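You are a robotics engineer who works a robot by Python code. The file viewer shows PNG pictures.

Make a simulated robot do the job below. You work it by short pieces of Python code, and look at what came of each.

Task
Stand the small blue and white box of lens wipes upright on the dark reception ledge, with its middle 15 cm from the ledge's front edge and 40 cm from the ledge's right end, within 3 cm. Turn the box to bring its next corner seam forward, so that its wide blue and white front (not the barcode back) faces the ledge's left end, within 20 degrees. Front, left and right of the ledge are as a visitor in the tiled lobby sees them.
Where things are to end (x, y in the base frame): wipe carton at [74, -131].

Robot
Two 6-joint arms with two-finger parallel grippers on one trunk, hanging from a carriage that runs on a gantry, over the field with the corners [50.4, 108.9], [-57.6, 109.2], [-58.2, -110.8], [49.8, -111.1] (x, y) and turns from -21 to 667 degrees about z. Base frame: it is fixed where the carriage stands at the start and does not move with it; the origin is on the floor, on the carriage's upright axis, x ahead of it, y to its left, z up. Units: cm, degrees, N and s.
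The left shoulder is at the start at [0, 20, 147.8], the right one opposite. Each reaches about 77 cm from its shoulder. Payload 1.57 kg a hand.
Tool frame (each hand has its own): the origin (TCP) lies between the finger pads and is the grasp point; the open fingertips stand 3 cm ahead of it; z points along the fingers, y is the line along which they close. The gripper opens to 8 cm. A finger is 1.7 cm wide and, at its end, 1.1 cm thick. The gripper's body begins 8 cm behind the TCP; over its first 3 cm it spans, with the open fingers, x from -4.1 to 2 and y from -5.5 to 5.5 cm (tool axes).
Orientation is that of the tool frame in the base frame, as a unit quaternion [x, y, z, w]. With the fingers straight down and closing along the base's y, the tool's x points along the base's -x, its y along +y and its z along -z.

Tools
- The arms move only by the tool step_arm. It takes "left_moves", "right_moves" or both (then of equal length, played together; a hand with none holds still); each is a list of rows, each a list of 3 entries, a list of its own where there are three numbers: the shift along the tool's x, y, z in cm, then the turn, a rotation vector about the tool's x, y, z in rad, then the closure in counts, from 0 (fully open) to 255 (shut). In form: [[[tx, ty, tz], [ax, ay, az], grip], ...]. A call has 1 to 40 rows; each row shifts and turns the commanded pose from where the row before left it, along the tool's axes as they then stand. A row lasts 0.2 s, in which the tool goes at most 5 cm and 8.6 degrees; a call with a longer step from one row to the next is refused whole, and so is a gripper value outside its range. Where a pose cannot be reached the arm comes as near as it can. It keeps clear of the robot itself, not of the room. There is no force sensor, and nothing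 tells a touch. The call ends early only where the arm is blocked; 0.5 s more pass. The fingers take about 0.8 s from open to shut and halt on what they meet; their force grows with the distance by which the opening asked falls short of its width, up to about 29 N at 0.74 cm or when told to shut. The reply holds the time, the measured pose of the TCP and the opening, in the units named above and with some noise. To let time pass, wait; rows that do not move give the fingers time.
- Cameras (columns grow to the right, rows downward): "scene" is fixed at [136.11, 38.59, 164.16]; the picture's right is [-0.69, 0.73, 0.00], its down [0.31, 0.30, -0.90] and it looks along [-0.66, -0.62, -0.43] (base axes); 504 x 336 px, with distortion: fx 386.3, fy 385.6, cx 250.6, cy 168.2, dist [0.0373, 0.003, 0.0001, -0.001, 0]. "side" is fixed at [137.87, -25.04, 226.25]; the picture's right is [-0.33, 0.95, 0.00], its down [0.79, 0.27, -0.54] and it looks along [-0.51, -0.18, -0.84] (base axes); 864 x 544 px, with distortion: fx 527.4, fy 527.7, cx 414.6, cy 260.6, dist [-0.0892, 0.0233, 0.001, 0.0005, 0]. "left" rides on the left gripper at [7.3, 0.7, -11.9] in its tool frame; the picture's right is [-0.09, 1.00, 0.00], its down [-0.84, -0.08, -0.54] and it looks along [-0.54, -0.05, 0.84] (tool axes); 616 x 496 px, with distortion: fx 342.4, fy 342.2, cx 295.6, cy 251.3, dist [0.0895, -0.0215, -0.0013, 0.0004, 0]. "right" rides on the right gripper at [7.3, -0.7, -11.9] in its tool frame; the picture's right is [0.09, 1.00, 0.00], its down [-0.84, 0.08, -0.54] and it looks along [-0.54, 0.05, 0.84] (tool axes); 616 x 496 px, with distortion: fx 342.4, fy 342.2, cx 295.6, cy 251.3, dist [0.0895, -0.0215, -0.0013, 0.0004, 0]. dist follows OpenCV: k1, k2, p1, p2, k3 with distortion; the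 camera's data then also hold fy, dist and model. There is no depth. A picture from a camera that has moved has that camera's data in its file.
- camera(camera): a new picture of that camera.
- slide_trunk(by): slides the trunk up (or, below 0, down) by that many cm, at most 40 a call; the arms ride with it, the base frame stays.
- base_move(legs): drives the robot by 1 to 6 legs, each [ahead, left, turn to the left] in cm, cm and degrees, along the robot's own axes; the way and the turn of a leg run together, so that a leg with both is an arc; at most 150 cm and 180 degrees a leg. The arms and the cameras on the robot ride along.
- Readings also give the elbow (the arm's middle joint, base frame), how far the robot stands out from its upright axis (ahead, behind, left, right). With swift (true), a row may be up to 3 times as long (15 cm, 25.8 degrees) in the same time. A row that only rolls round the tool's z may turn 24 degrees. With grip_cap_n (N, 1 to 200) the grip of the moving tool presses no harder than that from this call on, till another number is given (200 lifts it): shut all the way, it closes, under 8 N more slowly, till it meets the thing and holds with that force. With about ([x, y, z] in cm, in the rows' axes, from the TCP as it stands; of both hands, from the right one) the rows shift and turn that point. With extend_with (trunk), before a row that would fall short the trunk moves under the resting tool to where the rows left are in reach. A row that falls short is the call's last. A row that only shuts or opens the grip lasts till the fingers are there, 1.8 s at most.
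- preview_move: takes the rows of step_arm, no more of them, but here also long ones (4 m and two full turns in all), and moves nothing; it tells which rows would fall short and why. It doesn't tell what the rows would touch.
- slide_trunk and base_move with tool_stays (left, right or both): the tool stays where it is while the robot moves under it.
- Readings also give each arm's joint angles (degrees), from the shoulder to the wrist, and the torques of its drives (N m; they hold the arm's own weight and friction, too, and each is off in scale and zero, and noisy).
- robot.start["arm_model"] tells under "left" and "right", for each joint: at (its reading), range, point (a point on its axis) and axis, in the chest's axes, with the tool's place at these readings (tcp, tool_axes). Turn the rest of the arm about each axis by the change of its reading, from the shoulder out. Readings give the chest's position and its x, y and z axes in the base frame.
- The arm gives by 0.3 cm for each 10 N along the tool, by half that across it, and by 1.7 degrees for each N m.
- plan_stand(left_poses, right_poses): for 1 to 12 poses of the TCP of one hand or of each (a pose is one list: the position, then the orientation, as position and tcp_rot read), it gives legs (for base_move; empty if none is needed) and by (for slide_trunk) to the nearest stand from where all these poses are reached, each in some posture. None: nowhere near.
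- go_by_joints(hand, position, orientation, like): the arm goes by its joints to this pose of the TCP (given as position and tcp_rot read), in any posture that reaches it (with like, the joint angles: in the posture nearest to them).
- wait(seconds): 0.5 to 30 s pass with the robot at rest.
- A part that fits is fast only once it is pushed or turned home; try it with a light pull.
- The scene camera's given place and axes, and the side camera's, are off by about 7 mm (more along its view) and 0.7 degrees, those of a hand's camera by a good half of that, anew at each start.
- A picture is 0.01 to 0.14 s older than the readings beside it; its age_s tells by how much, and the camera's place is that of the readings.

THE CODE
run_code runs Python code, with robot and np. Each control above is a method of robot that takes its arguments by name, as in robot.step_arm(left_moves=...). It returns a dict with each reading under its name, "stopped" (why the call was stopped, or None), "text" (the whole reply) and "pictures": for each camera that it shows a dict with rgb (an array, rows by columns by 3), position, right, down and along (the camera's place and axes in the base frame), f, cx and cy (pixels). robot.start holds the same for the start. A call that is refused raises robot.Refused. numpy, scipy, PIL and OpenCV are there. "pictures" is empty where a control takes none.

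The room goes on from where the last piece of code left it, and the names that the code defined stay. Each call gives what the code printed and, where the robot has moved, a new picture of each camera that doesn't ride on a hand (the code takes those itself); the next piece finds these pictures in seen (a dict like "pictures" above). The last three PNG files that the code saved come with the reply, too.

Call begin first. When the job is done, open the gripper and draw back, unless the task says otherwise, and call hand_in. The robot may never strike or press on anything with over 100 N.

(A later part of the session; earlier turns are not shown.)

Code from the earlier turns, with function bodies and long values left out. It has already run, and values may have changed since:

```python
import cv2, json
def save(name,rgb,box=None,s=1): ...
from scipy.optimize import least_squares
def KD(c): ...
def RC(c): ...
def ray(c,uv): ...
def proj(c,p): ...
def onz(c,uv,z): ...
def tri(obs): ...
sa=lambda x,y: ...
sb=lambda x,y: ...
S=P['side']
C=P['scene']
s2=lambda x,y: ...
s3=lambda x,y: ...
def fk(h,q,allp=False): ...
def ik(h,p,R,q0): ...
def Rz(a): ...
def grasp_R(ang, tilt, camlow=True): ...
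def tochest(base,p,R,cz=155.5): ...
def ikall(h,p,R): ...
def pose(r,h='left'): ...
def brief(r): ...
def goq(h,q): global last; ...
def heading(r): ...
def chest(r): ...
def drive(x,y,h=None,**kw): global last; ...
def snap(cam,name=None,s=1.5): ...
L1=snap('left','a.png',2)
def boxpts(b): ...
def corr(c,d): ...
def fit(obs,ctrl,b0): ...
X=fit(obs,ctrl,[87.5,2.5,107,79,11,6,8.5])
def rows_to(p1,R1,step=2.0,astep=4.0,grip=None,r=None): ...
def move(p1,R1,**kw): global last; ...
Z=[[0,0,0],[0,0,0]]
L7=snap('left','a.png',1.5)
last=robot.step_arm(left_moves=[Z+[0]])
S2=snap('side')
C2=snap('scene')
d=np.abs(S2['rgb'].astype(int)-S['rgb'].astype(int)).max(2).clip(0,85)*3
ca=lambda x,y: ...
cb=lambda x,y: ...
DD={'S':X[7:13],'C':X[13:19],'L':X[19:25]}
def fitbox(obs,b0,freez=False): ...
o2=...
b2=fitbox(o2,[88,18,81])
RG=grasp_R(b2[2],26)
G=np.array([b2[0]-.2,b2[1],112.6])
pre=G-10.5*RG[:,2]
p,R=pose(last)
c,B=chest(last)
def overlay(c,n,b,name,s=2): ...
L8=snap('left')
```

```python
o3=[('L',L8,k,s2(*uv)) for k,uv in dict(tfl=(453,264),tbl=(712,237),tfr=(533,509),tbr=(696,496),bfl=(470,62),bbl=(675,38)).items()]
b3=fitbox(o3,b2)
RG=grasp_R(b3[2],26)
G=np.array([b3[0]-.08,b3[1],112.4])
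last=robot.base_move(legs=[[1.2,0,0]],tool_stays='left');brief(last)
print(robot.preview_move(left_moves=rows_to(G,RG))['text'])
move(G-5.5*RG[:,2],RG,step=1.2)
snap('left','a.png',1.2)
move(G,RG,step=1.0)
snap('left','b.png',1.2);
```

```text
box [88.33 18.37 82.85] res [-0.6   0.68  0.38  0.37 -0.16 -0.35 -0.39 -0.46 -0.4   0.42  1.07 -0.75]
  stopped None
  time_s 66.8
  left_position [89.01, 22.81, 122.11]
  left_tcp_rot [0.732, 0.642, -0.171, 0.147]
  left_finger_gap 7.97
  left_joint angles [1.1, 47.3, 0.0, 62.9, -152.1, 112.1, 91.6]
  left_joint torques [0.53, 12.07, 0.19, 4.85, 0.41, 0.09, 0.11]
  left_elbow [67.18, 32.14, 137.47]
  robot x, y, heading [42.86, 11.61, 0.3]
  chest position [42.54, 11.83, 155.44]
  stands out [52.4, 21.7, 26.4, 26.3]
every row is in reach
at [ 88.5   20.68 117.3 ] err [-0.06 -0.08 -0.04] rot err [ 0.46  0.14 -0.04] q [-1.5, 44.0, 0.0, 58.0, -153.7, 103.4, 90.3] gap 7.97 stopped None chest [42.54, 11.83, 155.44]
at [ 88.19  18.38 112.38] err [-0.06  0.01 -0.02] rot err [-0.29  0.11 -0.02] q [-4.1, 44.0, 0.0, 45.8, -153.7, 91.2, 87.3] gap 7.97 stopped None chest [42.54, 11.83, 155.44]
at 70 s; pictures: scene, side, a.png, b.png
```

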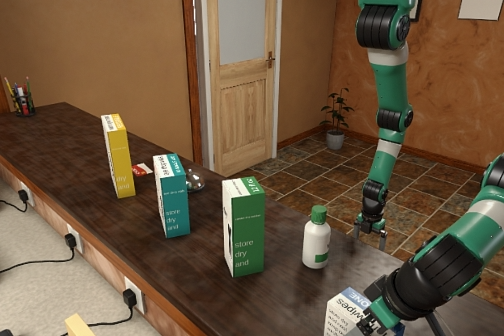

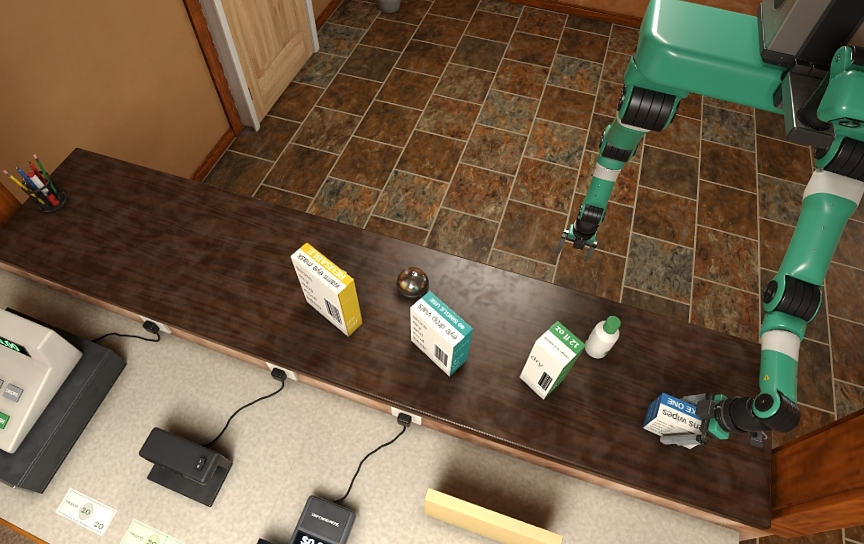

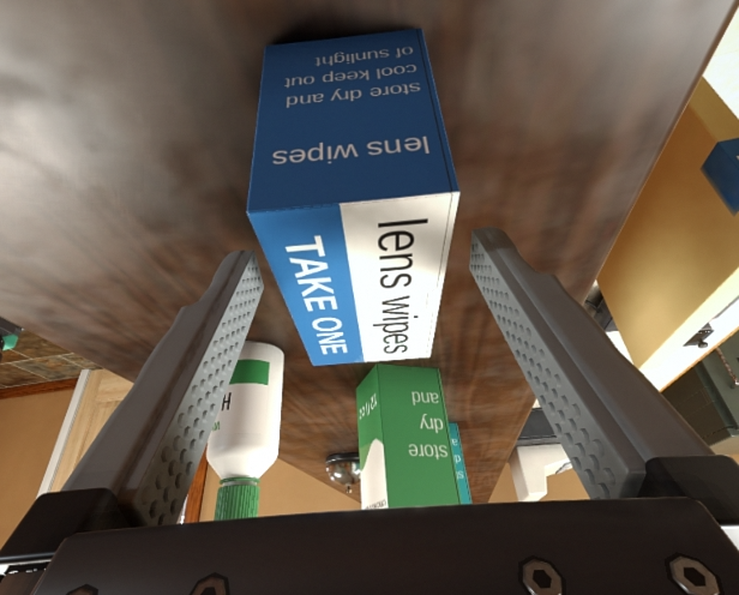

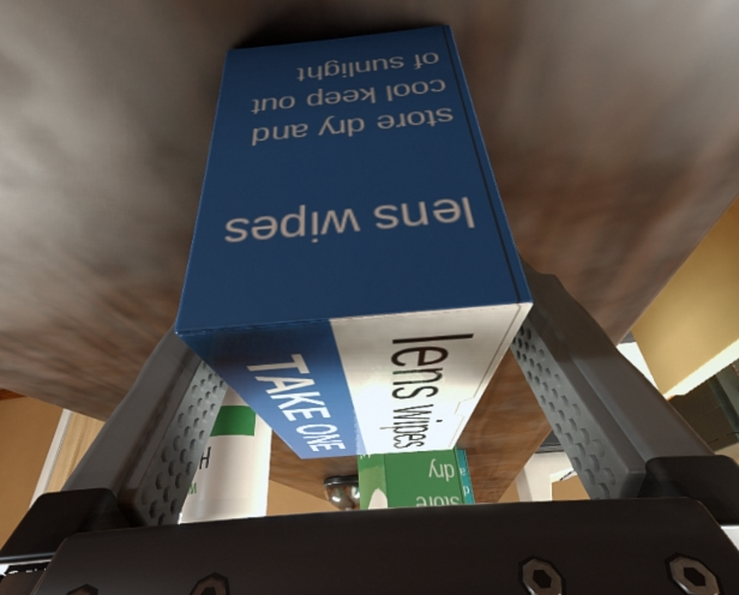

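```python
GRIP=255
last=robot.step_arm(left_moves=[Z+[255]]*4,grip_cap_n=14);print(last['left_finger_gap'])
last=robot.step_arm(left_moves=[Z+[255]]*4,grip_cap_n=200);brief(last)
Gm,RGm=pose(last)
H0=snap('left','a.png',1.2)
move(Gm+[0,0,2],RG,step=0.7);print(last['left_joint torques'])
H1=snap('left')
last=robot.wait(seconds=5);brief(last)
H2=snap('left','b.png',1.2)
def slip(a,b):
    ga=cv2.cvtColor(a['rgb'],cv2.COLOR_RGB2GRAY);gb=cv2.cvtColor(b['rgb'],cv2.COLOR_RGB2GRAY);out=[]
    for (x0,y0,x1,y1) in [(190,155,400,210),(210,40,370,125)]:
        m=cv2.matchTemplate(gb,ga[y0:y1,x0:x1],cv2.TM_CCOEFF_NORMED);_,v,_,l=cv2.minMaxLoc(m);out.append((l[0]-x0,l[1]-y0,round(v,2)))
    return out
print(slip(H0,H1),slip(H0,H2))
```

```text
5.9
  stopped None
  time_s 73.2
  left_position [88.24, 18.33, 112.34]
  left_tcp_rot [0.73, 0.644, -0.172, 0.151]
  left_finger_gap 5.78
  left_joint angles [-4.1, 44.0, 0.0, 46.0, -153.7, 91.4, 87.3]
  left_joint torques [0.37, 11.91, 0.22, 5.03, 0.45, 0.07, 0.11]
  left_elbow [66.03, 30.2, 135.91]
  robot x, y, heading [42.85, 11.61, 0.3]
  chest position [42.54, 11.83, 155.44]
  stands out [50.7, 21.7, 26.7, 26.3]
at [ 88.15  18.4  114.42] err [-0.09  0.07  0.08] rot err [-0.06 -0.2  -0.21] q [-4.2, 43.0, 0.0, 52.9, -153.9, 96.4, 89.9] gap 5.79 stopped None chest [42.54, 11.83, 155.44]
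[0.2, 11.92, 0.2, 5.47, 0.52, 0.14, 0.16]
  stopped None
  time_s 79.4
  left_position [88.15, 18.39, 114.42]
  left_tcp_rot [0.732, 0.643, -0.168, 0.15]
  left_finger_gap 5.79
  left_joint angles [-4.2, 43.0, 0.0, 53.0, -153.9, 96.4, 89.9]
  left_joint torques [0.35, 12.31, 0.24, 5.28, 0.51, 0.06, 0.12]
  left_elbow [65.29, 29.73, 135.41]
  robot x, y, heading [42.85, 11.61, 0.3]
  chest position [42.54, 11.83, 155.44]
  stands out [50.7, 21.7, 26.7, 26.3]
[(0, 0, 1.0), (0, 0, 0.98)] [(0, 0, 1.0), (0, 0, 0.98)]
at 79 s; pictures: scene, side, a.png, b.png
```

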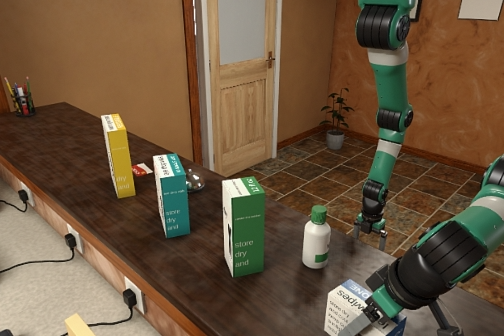

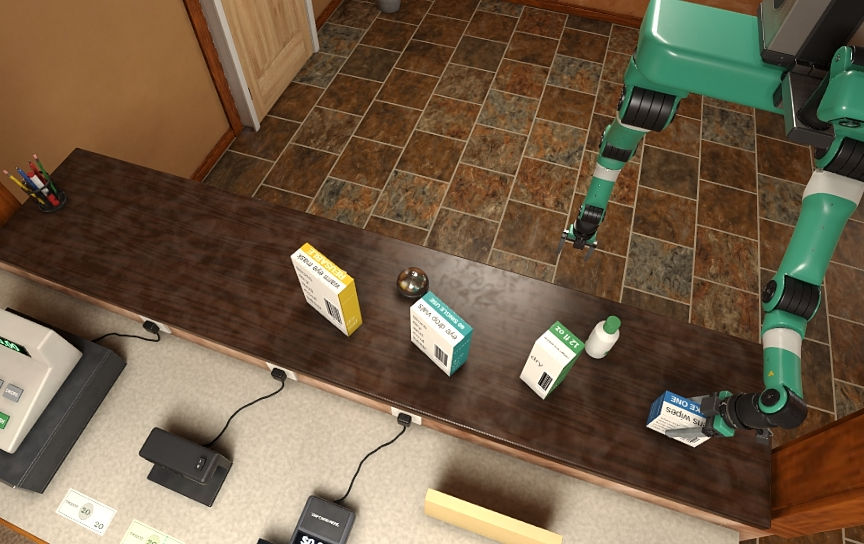

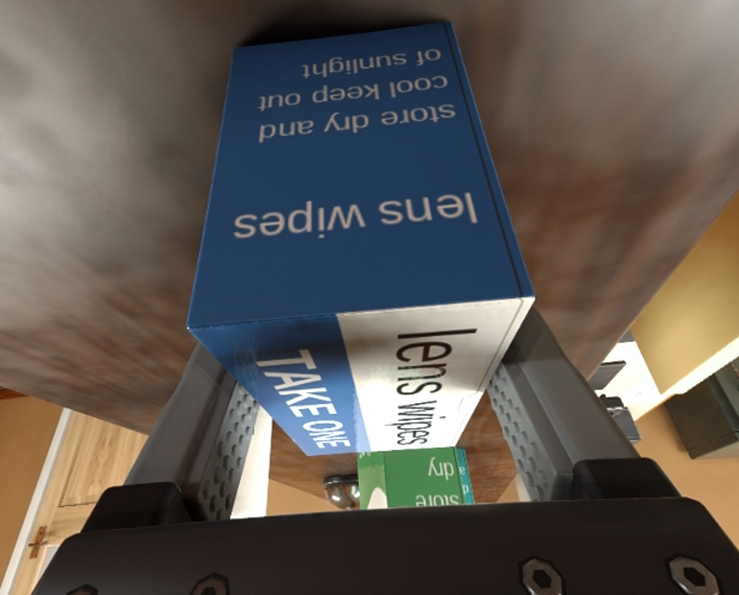

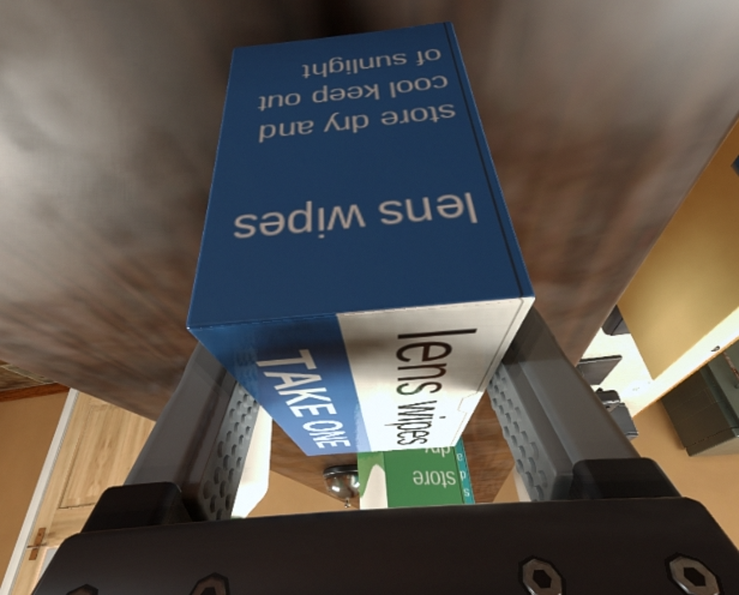

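```python
Sc=corr(S,DD['S'])
print('bottle cap',tri([(Sc,sa(618,160)),(corr(C,DD['C']),sb(597,243))]),'bell',onz(Sc,s2(826,567),110),[onz(Sc,s2(*u),X[2]) for u in [(153,295),(850,492),(1541,693),(45,405)]])
def held():
    ok=5.5<last['left_finger_gap']<6.1
    p,R=pose(last);print('tcp',p,'u',round(np.degrees(np.arctan2(R[1,0],R[0,0])),1),'gap',last['left_finger_gap'],'base',last['chest position'][:2],round(heading(last),1),'slip',slip(H0,snap('left')))
    assert ok
def carry(x,y,h):
    c,B=chest(last);p,R=pose(last);rel=B.T@(p-c);t=np.array([x,y,0])-Rz(h)@rel
    drive(t[0],t[1],h);held()
move([88.4,19.5,119.8],RG,step=1.0);held()
carry(78,19,4)
carry(64.3,17,7.4)
```

```text
bottle cap (array([ 74.34,  -1.02, 121.53]), array([0.14, 0.14])) bell [ 73.47 -48.67 110.  ] [array([  60.26, -170.11,  107.57]), array([ 59.88, -50.04, 107.57]), array([ 59.88,  41.33, 107.57]), array([  84.86, -170.94,  107.57])]
at [ 88.42  19.7  119.73] err [ 0.02  0.2  -0.07] rot err [ 0.29 -0.01 -0.  ] q [-2.9, 44.5, 0.0, 63.1, -153.1, 107.5, 94.2] gap 5.79 stopped None chest [42.54, 11.83, 155.44]
tcp [ 88.42  19.7  119.73] u 82.9 gap 5.79 base [42.54, 11.83] -0.1 slip [(0, 0, 1.0), (0, 0, 0.97)]
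tcp [ 78.27  18.48 119.87] u 87.2 gap 5.79 base [33.11, 7.4] 4.1 slip [(0, 0, 1.0), (0, 0, 0.97)]
tcp [ 64.52  16.7  119.76] u 90.4 gap 5.79 base [19.95, 3.06] 7.4 slip [(0, 0, 1.0), (0, 0, 0.97)]
at 84 s; pictures: scene, side
```

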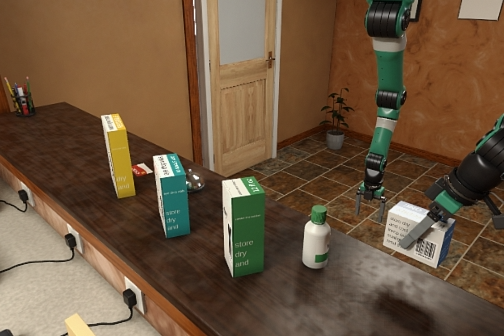

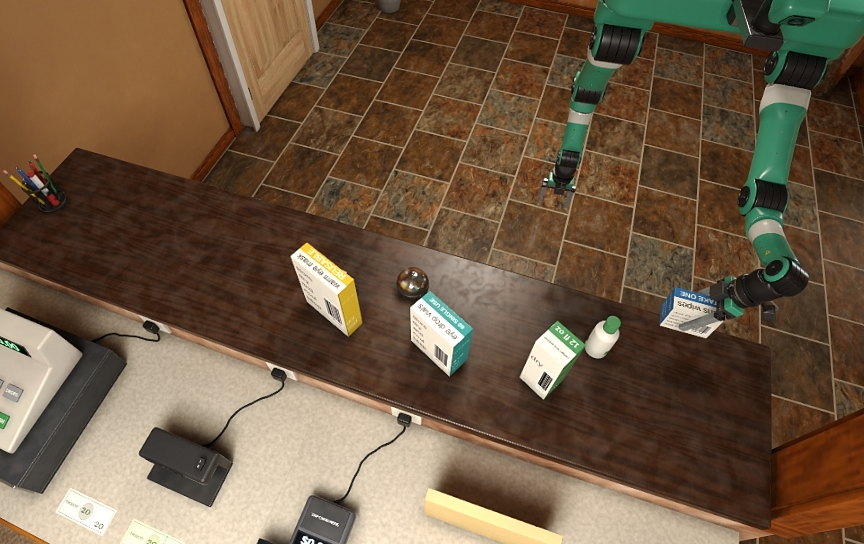

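```python
carry(64.2,7,7.4)
carry(64.2,-3,7.4)
save('a.png',snap('side')['rgb'],(520,240,760,420),4)
carry(64.2,-18,7.4)
carry(64.2,-35,7.4)
snap('left','b.png',1.3);
```

```text
tcp [ 64.12   7.06 119.84] u 90.4 gap 5.79 base [19.56, -6.61] 7.4 slip [(0, 0, 1.0), (0, 0, 0.97)]
tcp [ 64.1   -2.95 119.78] u 90.2 gap 5.79 base [19.73, -16.52] 7.3 slip [(0, 0, 1.0), (0, 0, 0.97)]
tcp [ 64.25 -17.8  119.83] u 90.4 gap 5.79 base [19.83, -31.5] 7.4 slip [(0, 0, 1.0), (0, 0, 0.97)]
tcp [ 64.15 -34.96 119.74] u 90.4 gap 5.79 base [19.79, -48.87] 7.4 slip [(0, 0, 1.0), (0, 0, 0.97)]
at 90 s; pictures: scene, side, a.png, b.png
```

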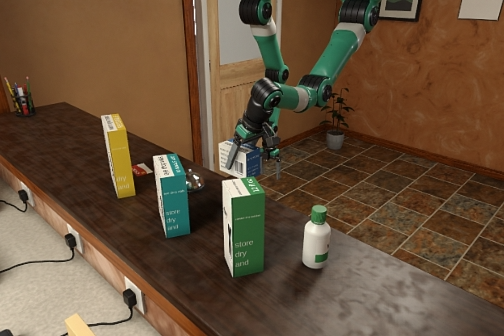

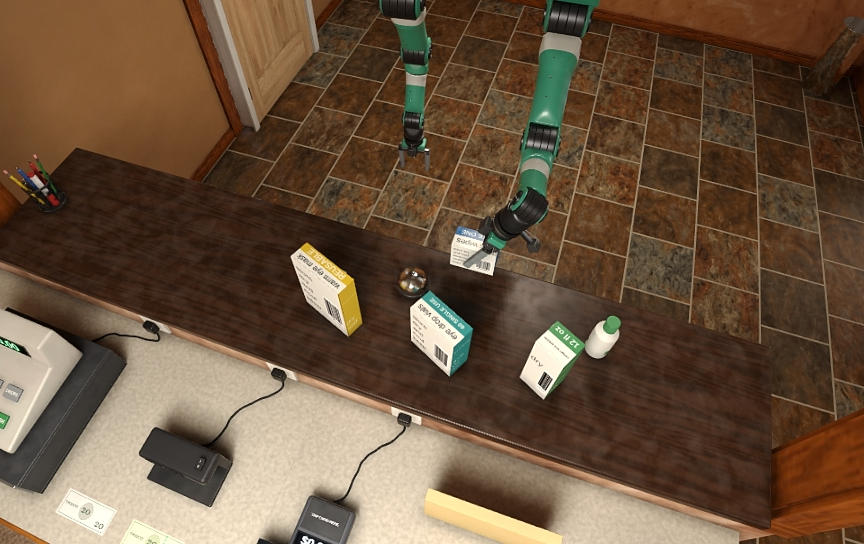

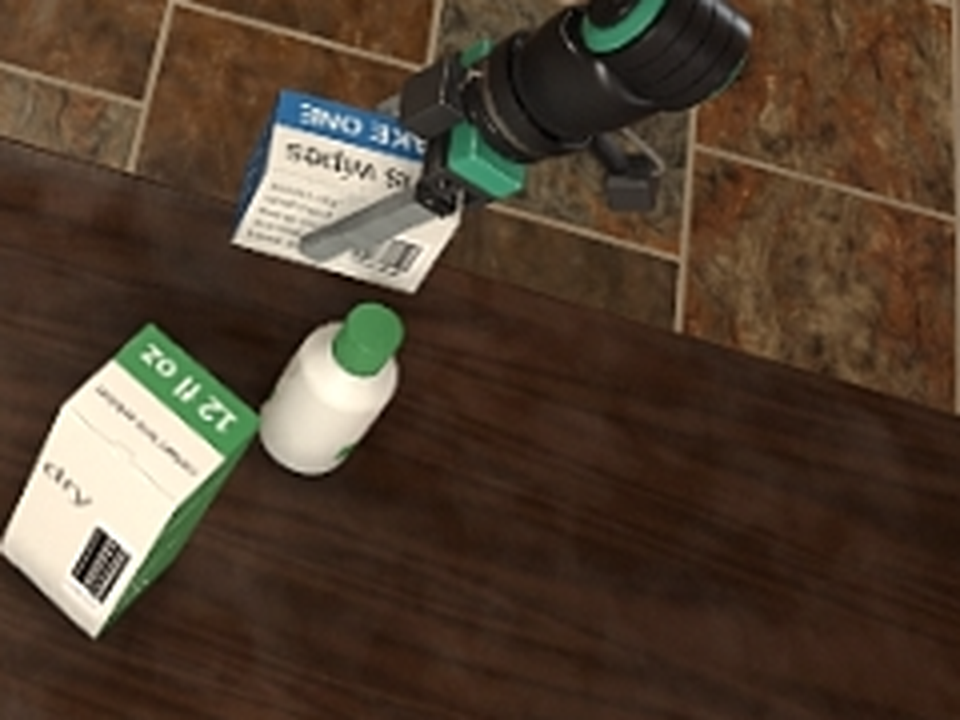

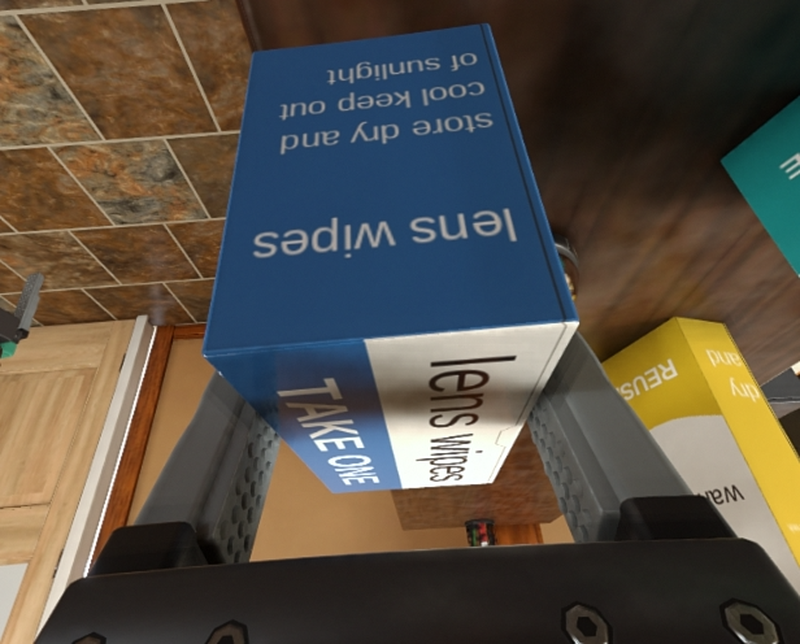

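```python
bell,e=tri([(corr(L1,DD['L']),s2(643,748)),(corr(L8,DD['L']),s2(586,772)),(corr(C,DD['C']),s3(573,507)),(corr(L7,DD['L']),(788/1.5,550/1.5))]);print('bell top',bell,e)
assert bell[2]<114.3 or bell[0]>72
carry(64.2,-55,7.4)
carry(64.5,-75,7.4)
carry(67,-94,7.4)
for z in (112.4,116,119.8,122):
    print(z,ikall('left',*tochest((49.3,-88.2,-82.85),[74,-131,z],grasp_R(0,26)))[:1])
```

```text
bell top [ 72.35 -48.48 113.96] [0.28 0.17 0.91 0.49]
tcp [ 64.13 -55.05 119.81] u 90.4 gap 5.79 base [19.9, -68.78] 7.5 slip [(0, 0, 1.0), (0, 0, 0.97)]
tcp [ 64.7  -75.23 119.79] u 90.4 gap 5.79 base [20.32, -88.95] 7.4 slip [(0, 0, 1.0), (0, 0, 0.98)]
tcp [ 67.  -93.9 119.8] u 90.4 gap 5.79 base [22.56, -107.6] 7.3 slip [(0, 0, 1.0), (0, 0, 0.96)]
112.4 [(array([  10.9 ,   46.63,    0.  ,   40.51, -155.26,   95.21,   72.46]), np.float64(8.7))]
116 [(array([  10.9 ,   45.31,    0.  ,   51.91, -154.52,  104.35,   76.8 ]), np.float64(9.5))]
119.8 [(array([  10.9 ,   45.95,    0.  ,   59.81, -153.28,  112.02,   80.75]), np.float64(3.0))]
122 [(array([  10.9 ,   46.92,    0.  ,   63.23, -152.39,  115.92,   82.94]), np.float64(-0.9))]
at 95 s; pictures: scene, side
```

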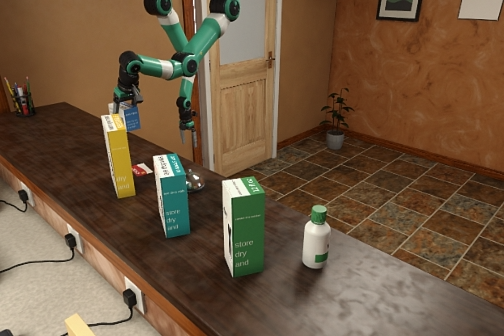

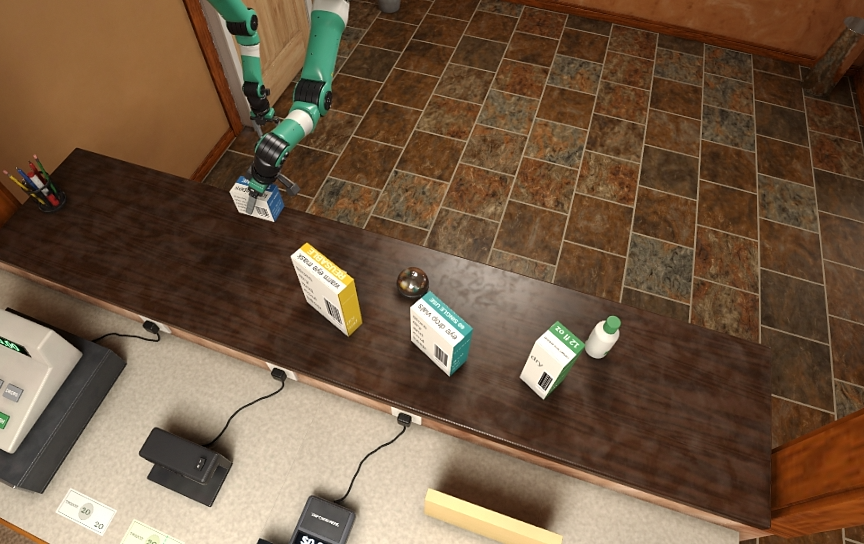

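```python
def shift_rel(a,l,z):
    c,B=chest(last);p,R=pose(last);t=c+B@[a,l,0];t[2]=z
    move(t,grasp_R(heading(last)+83,26),step=1.0)
shift_rel(46,8,116);held()
carry(70,-104,-15)
carry(72,-116,-38)
shift_rel(46.1,14,116)
carry(70,-126,-60)
shift_rel(46.2,19.5,116)
carry(73,-131,-83)
```

```text
at [ 67.14 -93.92 116.  ] err [-0.02 -0.13  0.  ] rot err [0.27 0.01 0.07] q [-2.8, 44.2, 0.0, 54.7, -154.0, 99.8, 90.1] gap 5.79 stopped None chest [22.64, -107.62, 155.41]
tcp [ 67.14 -93.92 116.  ] u 90.4 gap 5.79 base [22.64, -107.62] 7.3 slip [(0, 0, 1.0), (0, 0, 0.96)]
tcp [  71.44 -104.41  116.06] u 68.1 gap 5.79 base [25.02, -100.24] -14.9 slip [(0, 0, 0.99), (0, 0, 0.97)]
tcp [  73.16 -117.57  116.04] u 44.9 gap 5.79 base [32.13, -95.27] -38.2 slip [(0, 0, 0.97), (0, 0, 0.97)]
at [  76.95 -112.78  116.04] err [-0.07 -0.    0.04] rot err [ 0.22 -0.27  0.08] q [4.5, 44.6, 0.0, 53.8, -154.2, 102.5, 83.2] gap 5.79 stopped None chest [32.14, -95.26, 155.43]
tcp [  70.27 -126.55  116.02] u 23.1 gap 5.79 base [35.1, -93.79] -59.9 slip [(0, 0, 0.98), (0, 0, 0.97)]
at [  75.12 -124.05  116.  ] err [-0.   -0.04  0.  ] rot err [-0.15  0.17  0.06] q [11.2, 48.0, 0.0, 46.4, -154.7, 101.9, 75.5] gap 5.79 stopped None chest [35.11, -93.79, 155.42]
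tcp [  73.94 -133.75  115.89] u 0.2 gap 5.79 base [48.86, -90.22] -82.8 slip [(0, 0, 1.0), (0, 0, 0.97)]
at 107 s; pictures: scene, side
```

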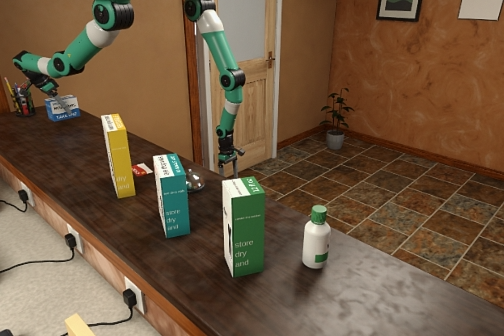

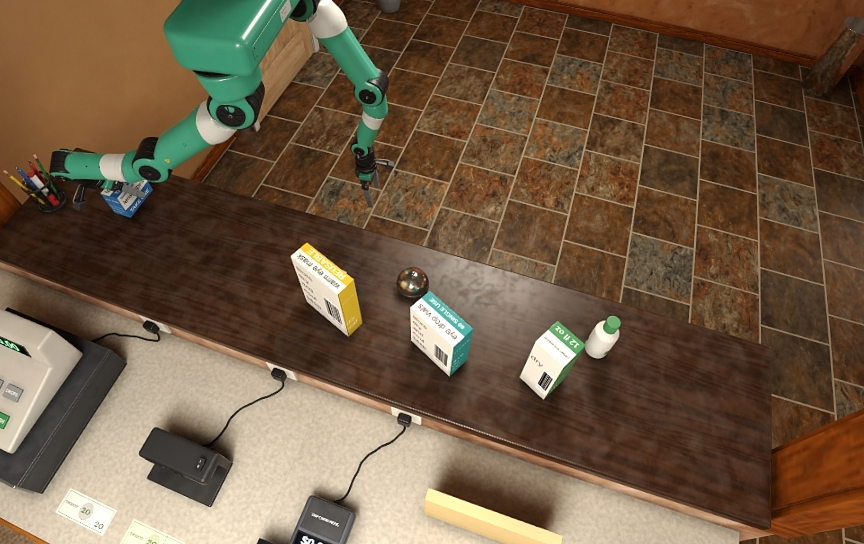

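```python
carry(74.1,-131,-82.9)
H3=snap('left','a.png',2)
save('b.png',snap('scene')['rgb'],(0,60,140,160),7)
```

```text
tcp [  74.13 -130.99  116.  ] u 0.0 gap 5.79 base [49.05, -87.51] -82.9 slip [(0, 0, 1.0), (0, 0, 0.97)]
at 108 s; pictures: scene, side, a.png, b.png
```

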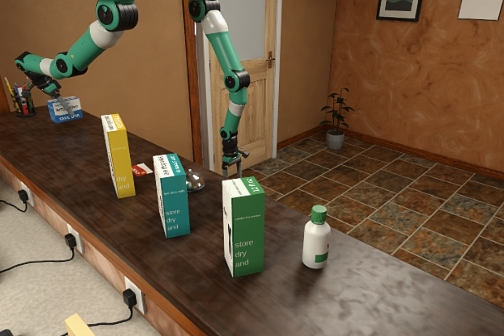

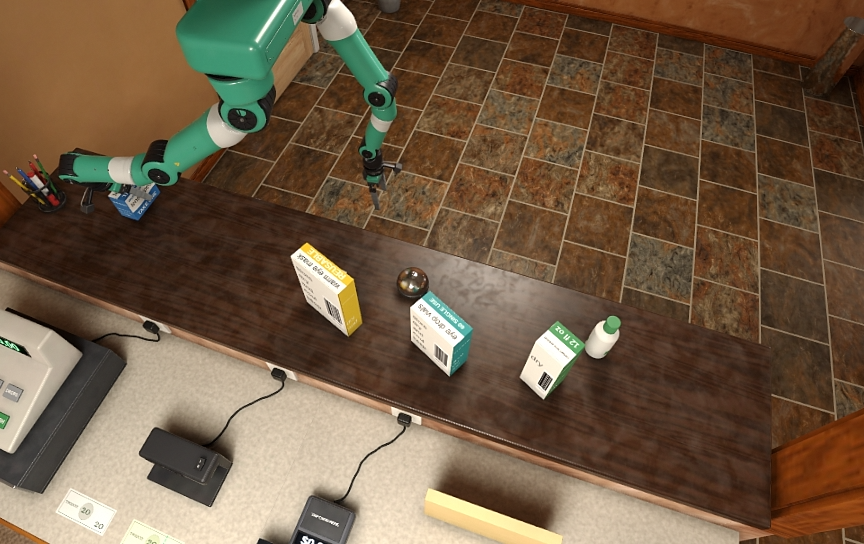

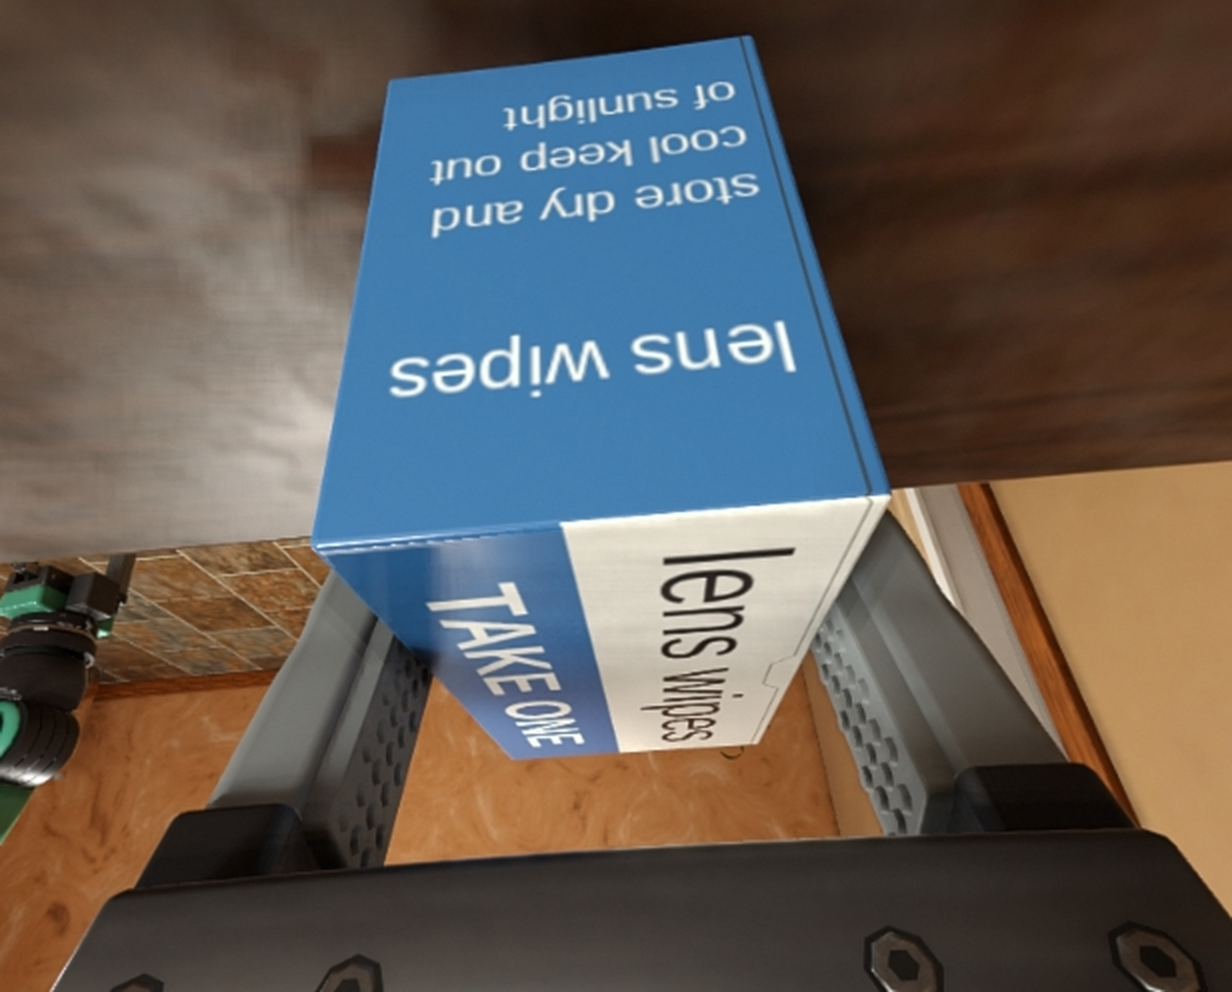

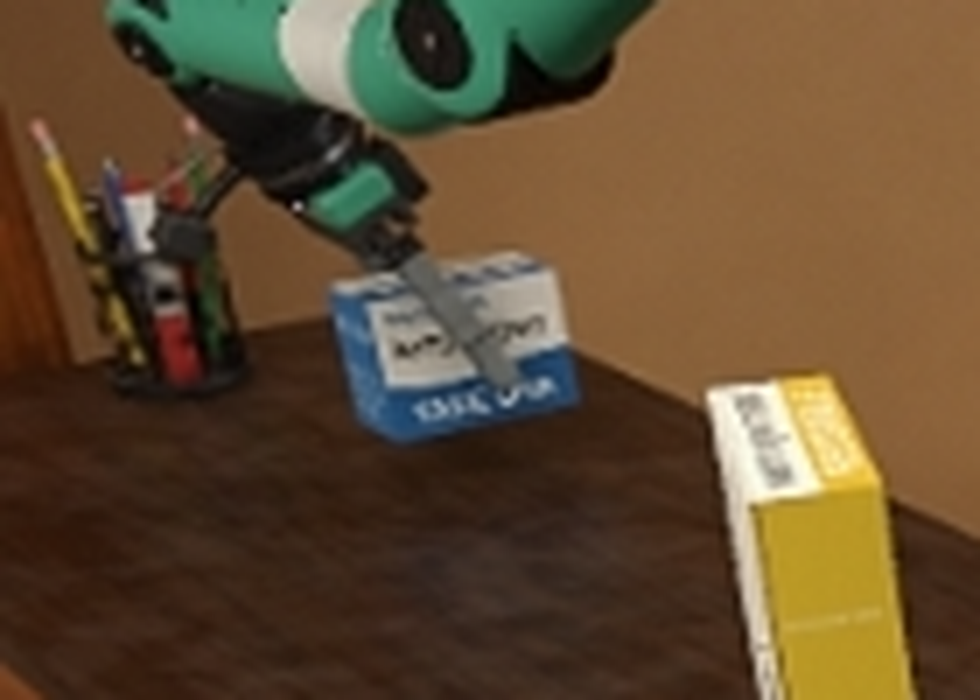

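```python
Hc=corr(H3,DD['L'])
print('front edge',[onz(Hc,s2(*u),X[2]) for u in [(10,562),(300,538),(900,488),(1220,462)]])
RP=Rz(-np.degrees(np.arctan2(RGm[1,0],RGm[0,0])))@RGm
T=np.array([74.15,-131,Gm[2]])
print(robot.preview_move(left_moves=rows_to(T-[0,0,.2],RP))['text'])
move(T+[0,0,1.0],RP,step=0.6);print(last['left_joint torques'])
move(T+[0,0,0.3],RP,step=0.25);print(last['left_joint torques'])
move(T+[0,0,-0.15],RP,step=0.15);print(last['left_joint torques'])
H4=snap('left','a.png',1.5);print(slip(H0,H4))
save('b.png',snap('scene')['rgb'],(0,60,140,160),7)
```

```text
front edge [array([  59.23, -104.22,  107.57]), array([  59.41, -117.07,  107.57]), array([  59.81, -143.28,  107.57]), array([  59.94, -155.26,  107.57])]
every row is in reach
at [  74.04 -130.97  113.28] err [-0.11  0.03 -0.06] rot err [ 0.05 -0.33  0.  ] q [11.2, 49.3, 0.0, 37.3, -155.2, 94.9, 72.2] gap 5.79 stopped None chest [49.05, -87.52, 155.35]
[0.17, 12.4, 0.21, 5.14, 0.45, 0.15, 0.11]
at [  74.18 -131.05  112.65] err [ 0.03 -0.05  0.01] rot err [-0.04  0.36  0.14] q [11.6, 51.4, 0.0, 31.1, -154.7, 91.5, 70.0] gap 5.79 stopped None chest [49.05, -87.52, 155.35]
[0.18, 12.48, 0.16, 5.24, 0.44, 0.2, 0.15]
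at [  74.32 -131.14  112.38] err [ 0.17 -0.14  0.19] rot err [-0.06 -0.11  0.03] q [11.4, 52.1, 0.0, 29.1, -155.1, 90.3, 69.6] gap 5.79 stopped None chest [49.06, -87.52, 155.36]
[0.43, 10.23, 0.2, 3.76, -0.31, -0.87, -0.01]
[(0, 0, 1.0), (0, 0, 1.0)]
at 111 s; pictures: scene, side, a.png, b.png
```

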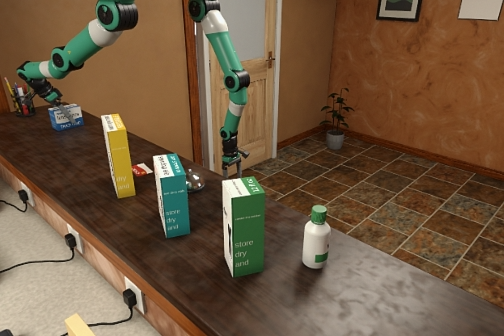

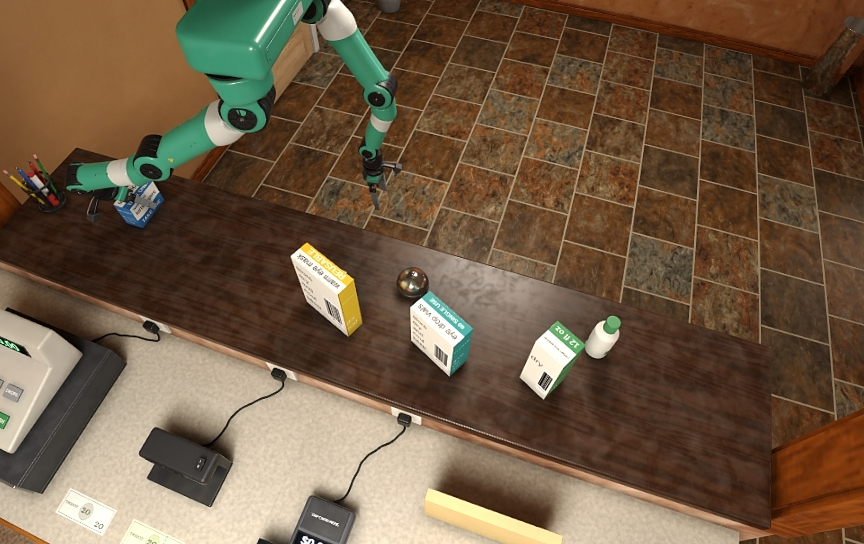

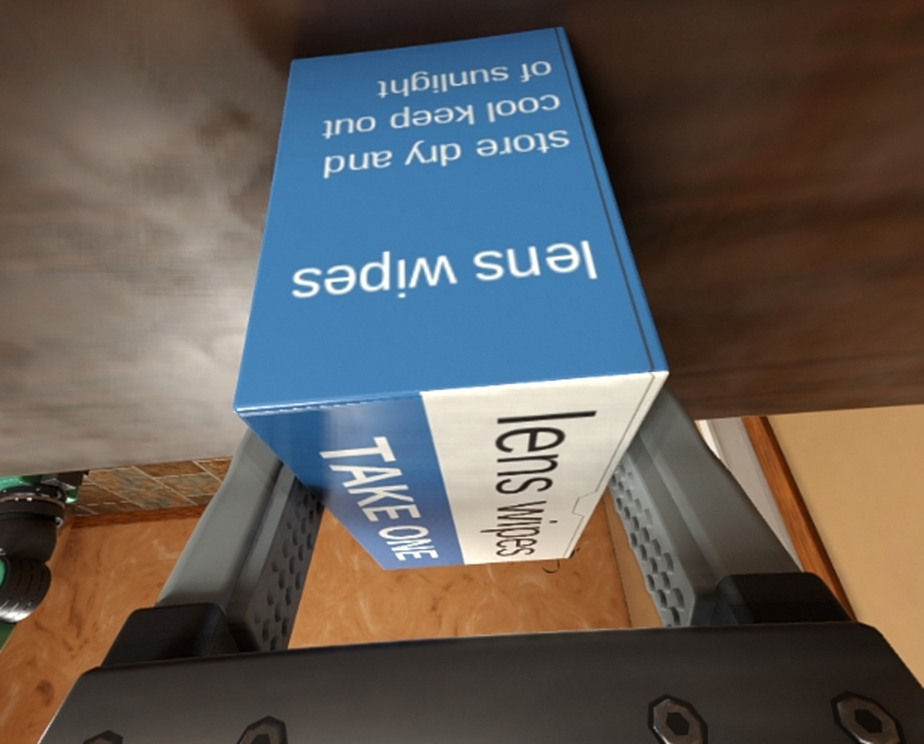

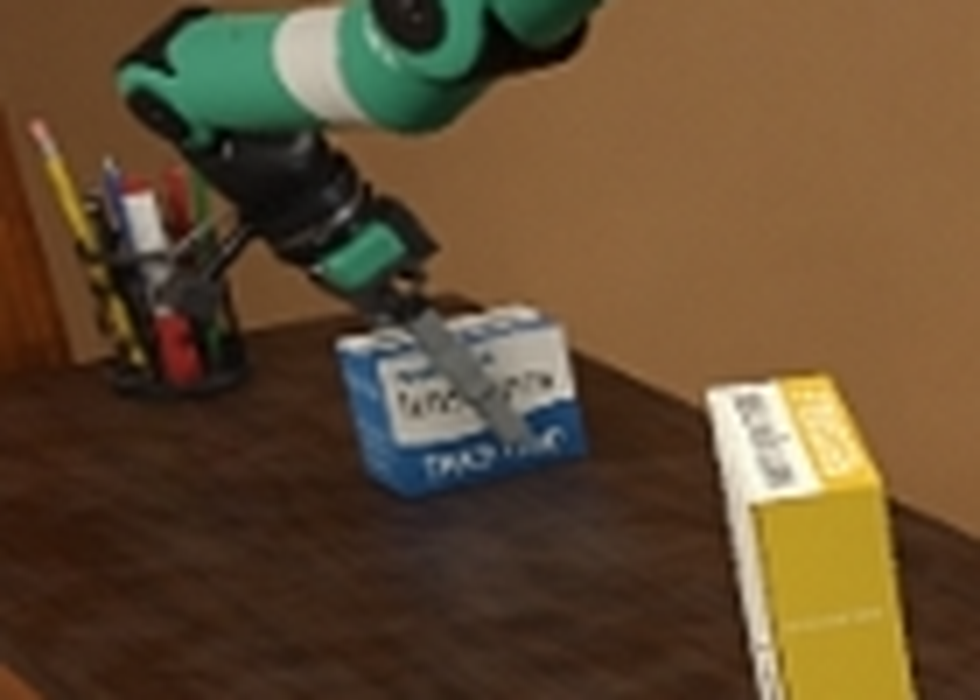

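```python
GRIP=0
last=robot.step_arm(left_moves=[Z+[75],Z+[60],Z+[45],Z+[30],Z+[15],Z+[0],Z+[0],Z+[0]]);brief(last)
H5=snap('left','a.png',1.2);print(slip(H0,H5))
p,R=pose(last)
up=np.array([p[0],p[1],122.0])
pv=robot.preview_move(left_moves=rows_to(up,R,step=1.0));print(pv['text'])
if last['left_finger_gap']>7.8 and 'every row is in reach' in pv['text']:
    move(up,R,step=1.0)
    H6=snap('left','b.png',2)
```

```text
stopped None
  time_s 113.6
  left_position [74.11, -131.0, 112.2]
  left_tcp_rot [0.974, 0.0, -0.228, 0.001]
  left_finger_gap 8.0
  left_joint angles [11.3, 51.6, 0.0, 29.5, -155.1, 90.1, 69.5]
  left_joint torques [0.34, 12.52, 0.24, 4.79, 0.4, 0.22, 0.11]
  left_elbow [77.01, -109.7, 138.96]
  robot x, y, heading [49.22, -87.52, -83.1]
  chest position [49.05, -87.52, 155.35]
  stands out [52.4, 21.7, 34.7, 26.3]
[(3, 6, 0.58), (3, 2, 0.52)]
every row is in reach
at [  74.17 -131.04  122.01] err [ 0.06 -0.04  0.01] rot err [0. 0. 0.] q [11.4, 49.3, 0.0, 58.2, -152.6, 113.9, 81.2] gap 8.0 stopped None chest [49.05, -87.52, 155.35]
at 116 s; pictures: scene, side, a.png, b.png
```

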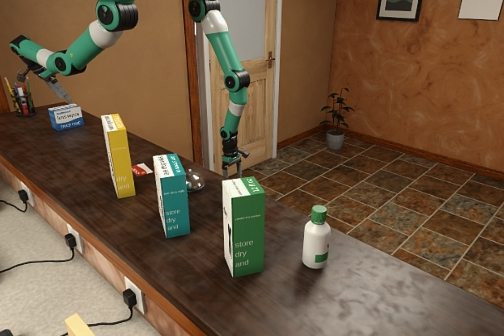

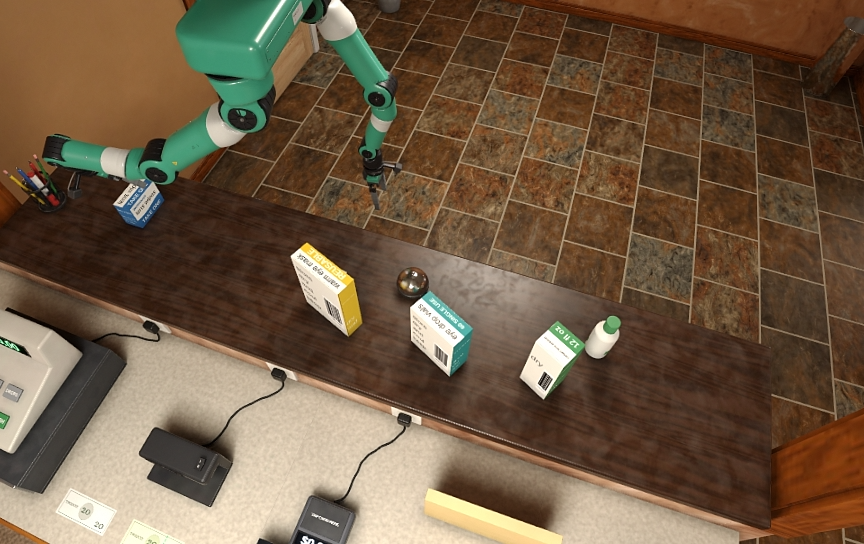

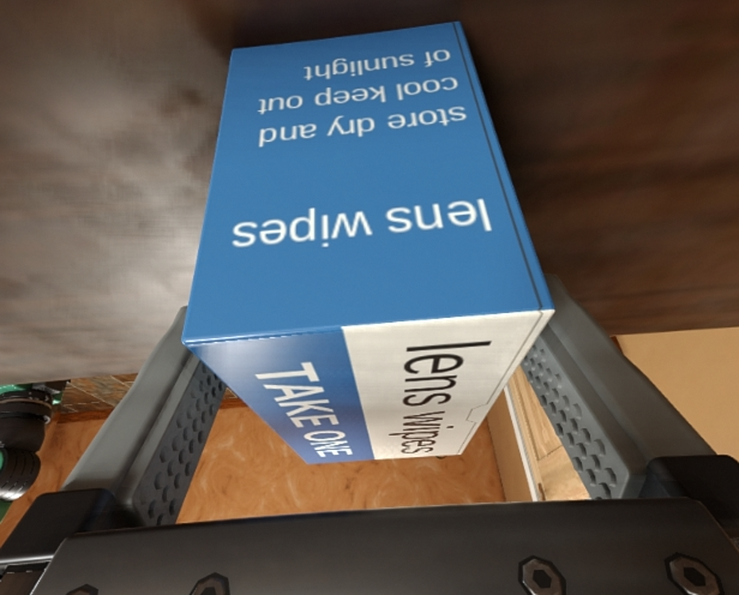

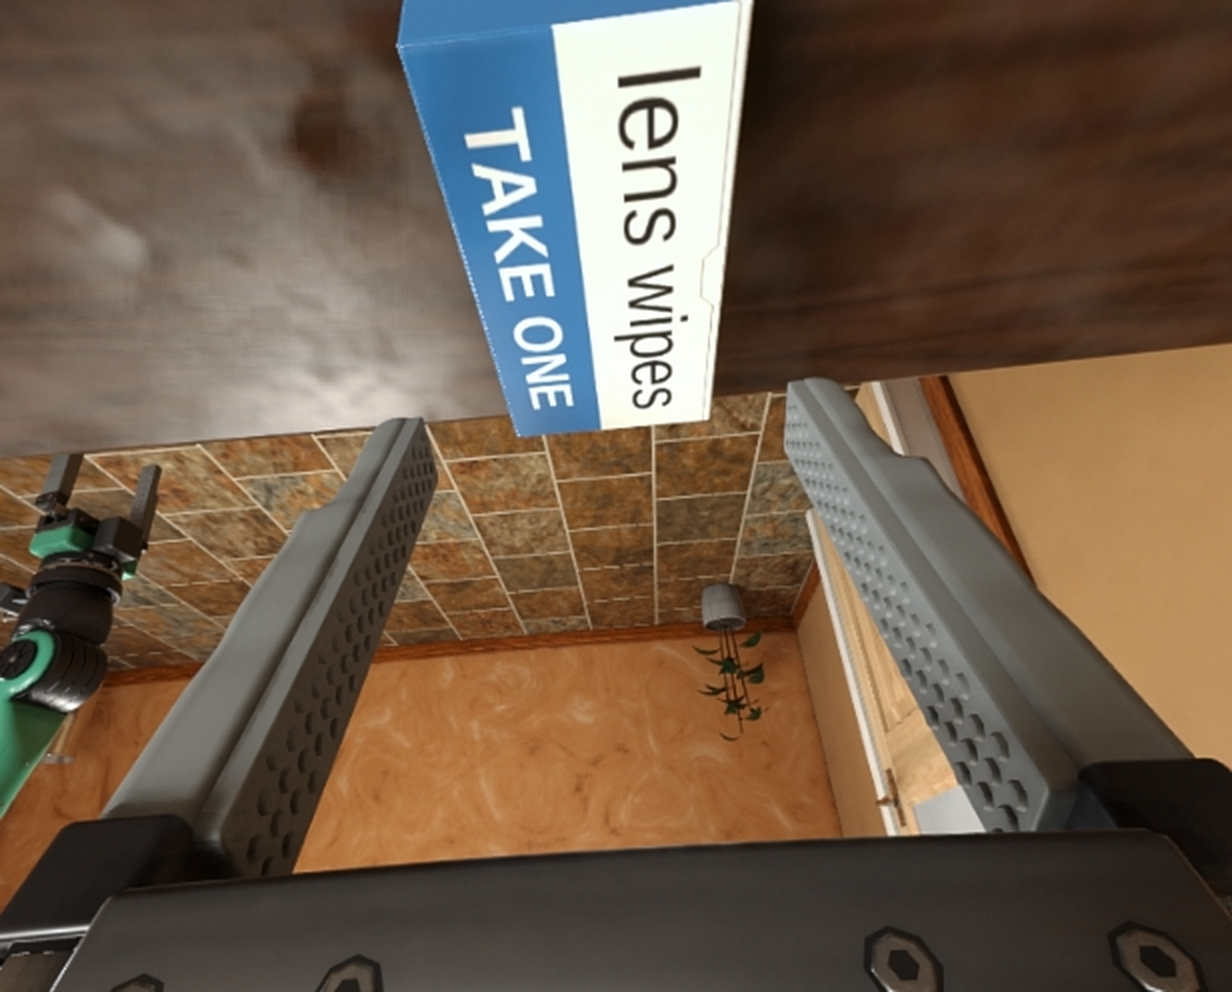

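```python
o4=[('L',H6,k,s2(*uv)) for k,uv in dict(tfl=(397,47),tfr=(517,436),tbr=(711,419)).items()]
b4=fitbox(o4,[74,-131,0])
print('front edge',[onz(corr(H6,DD['L']),s2(*u),X[2]) for u in [(10,457),(480,417),(750,393),(1220,345)]])
c,B=chest(last)
drive(c[0]-55,c[1]+5);brief(last)
last=robot.wait(seconds=2)
S3=snap('side');C3=snap('scene')
save('a.png',S3['rgb'],(0,130,220,270),5)
save('b.png',C3['rgb'],(0,60,140,160),7)
dS=np.abs(S3['rgb'].astype(int)-S['rgb'].astype(int)).max(2).clip(0,85)*3
dC=np.abs(C3['rgb'].astype(int)-C['rgb'].astype(int)).max(2).clip(0,85)*3
save('c.png',np.hstack([dS.astype(np.uint8),cv2.resize(dC.astype(np.uint8),(816,544))]))
```

```text
box [  74.16 -131.61    0.15] res [-0.23 -0.52  0.22  1.01  0.28  1.  ]
front edge [array([  59.07, -101.75,  107.57]), array([  59.38, -124.98,  107.57]), array([  59.39, -138.15,  107.57]), array([  59.5 , -158.37,  107.57])]
  stopped None
  time_s 119.4
  left_position [19.5, -126.22, 121.92]
  left_tcp_rot [0.974, 0.0, -0.228, 0.0]
  left_finger_gap 8.0
  left_joint angles [11.5, 49.2, 0.0, 58.5, -152.6, 114.1, 81.3]
  left_joint torques [0.47, 12.83, 0.16, 4.67, 0.45, 0.12, 0.1]
  left_elbow [21.86, -104.05, 138.11]
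  robot x, y, heading [-5.75, -82.81, -82.5]
  chest position [-6.04, -82.73, 155.47]
  stands out [52.4, 21.7, 34.4, 26.3]
at 121 s; pictures: scene, side, a.png, b.png, c.png
```

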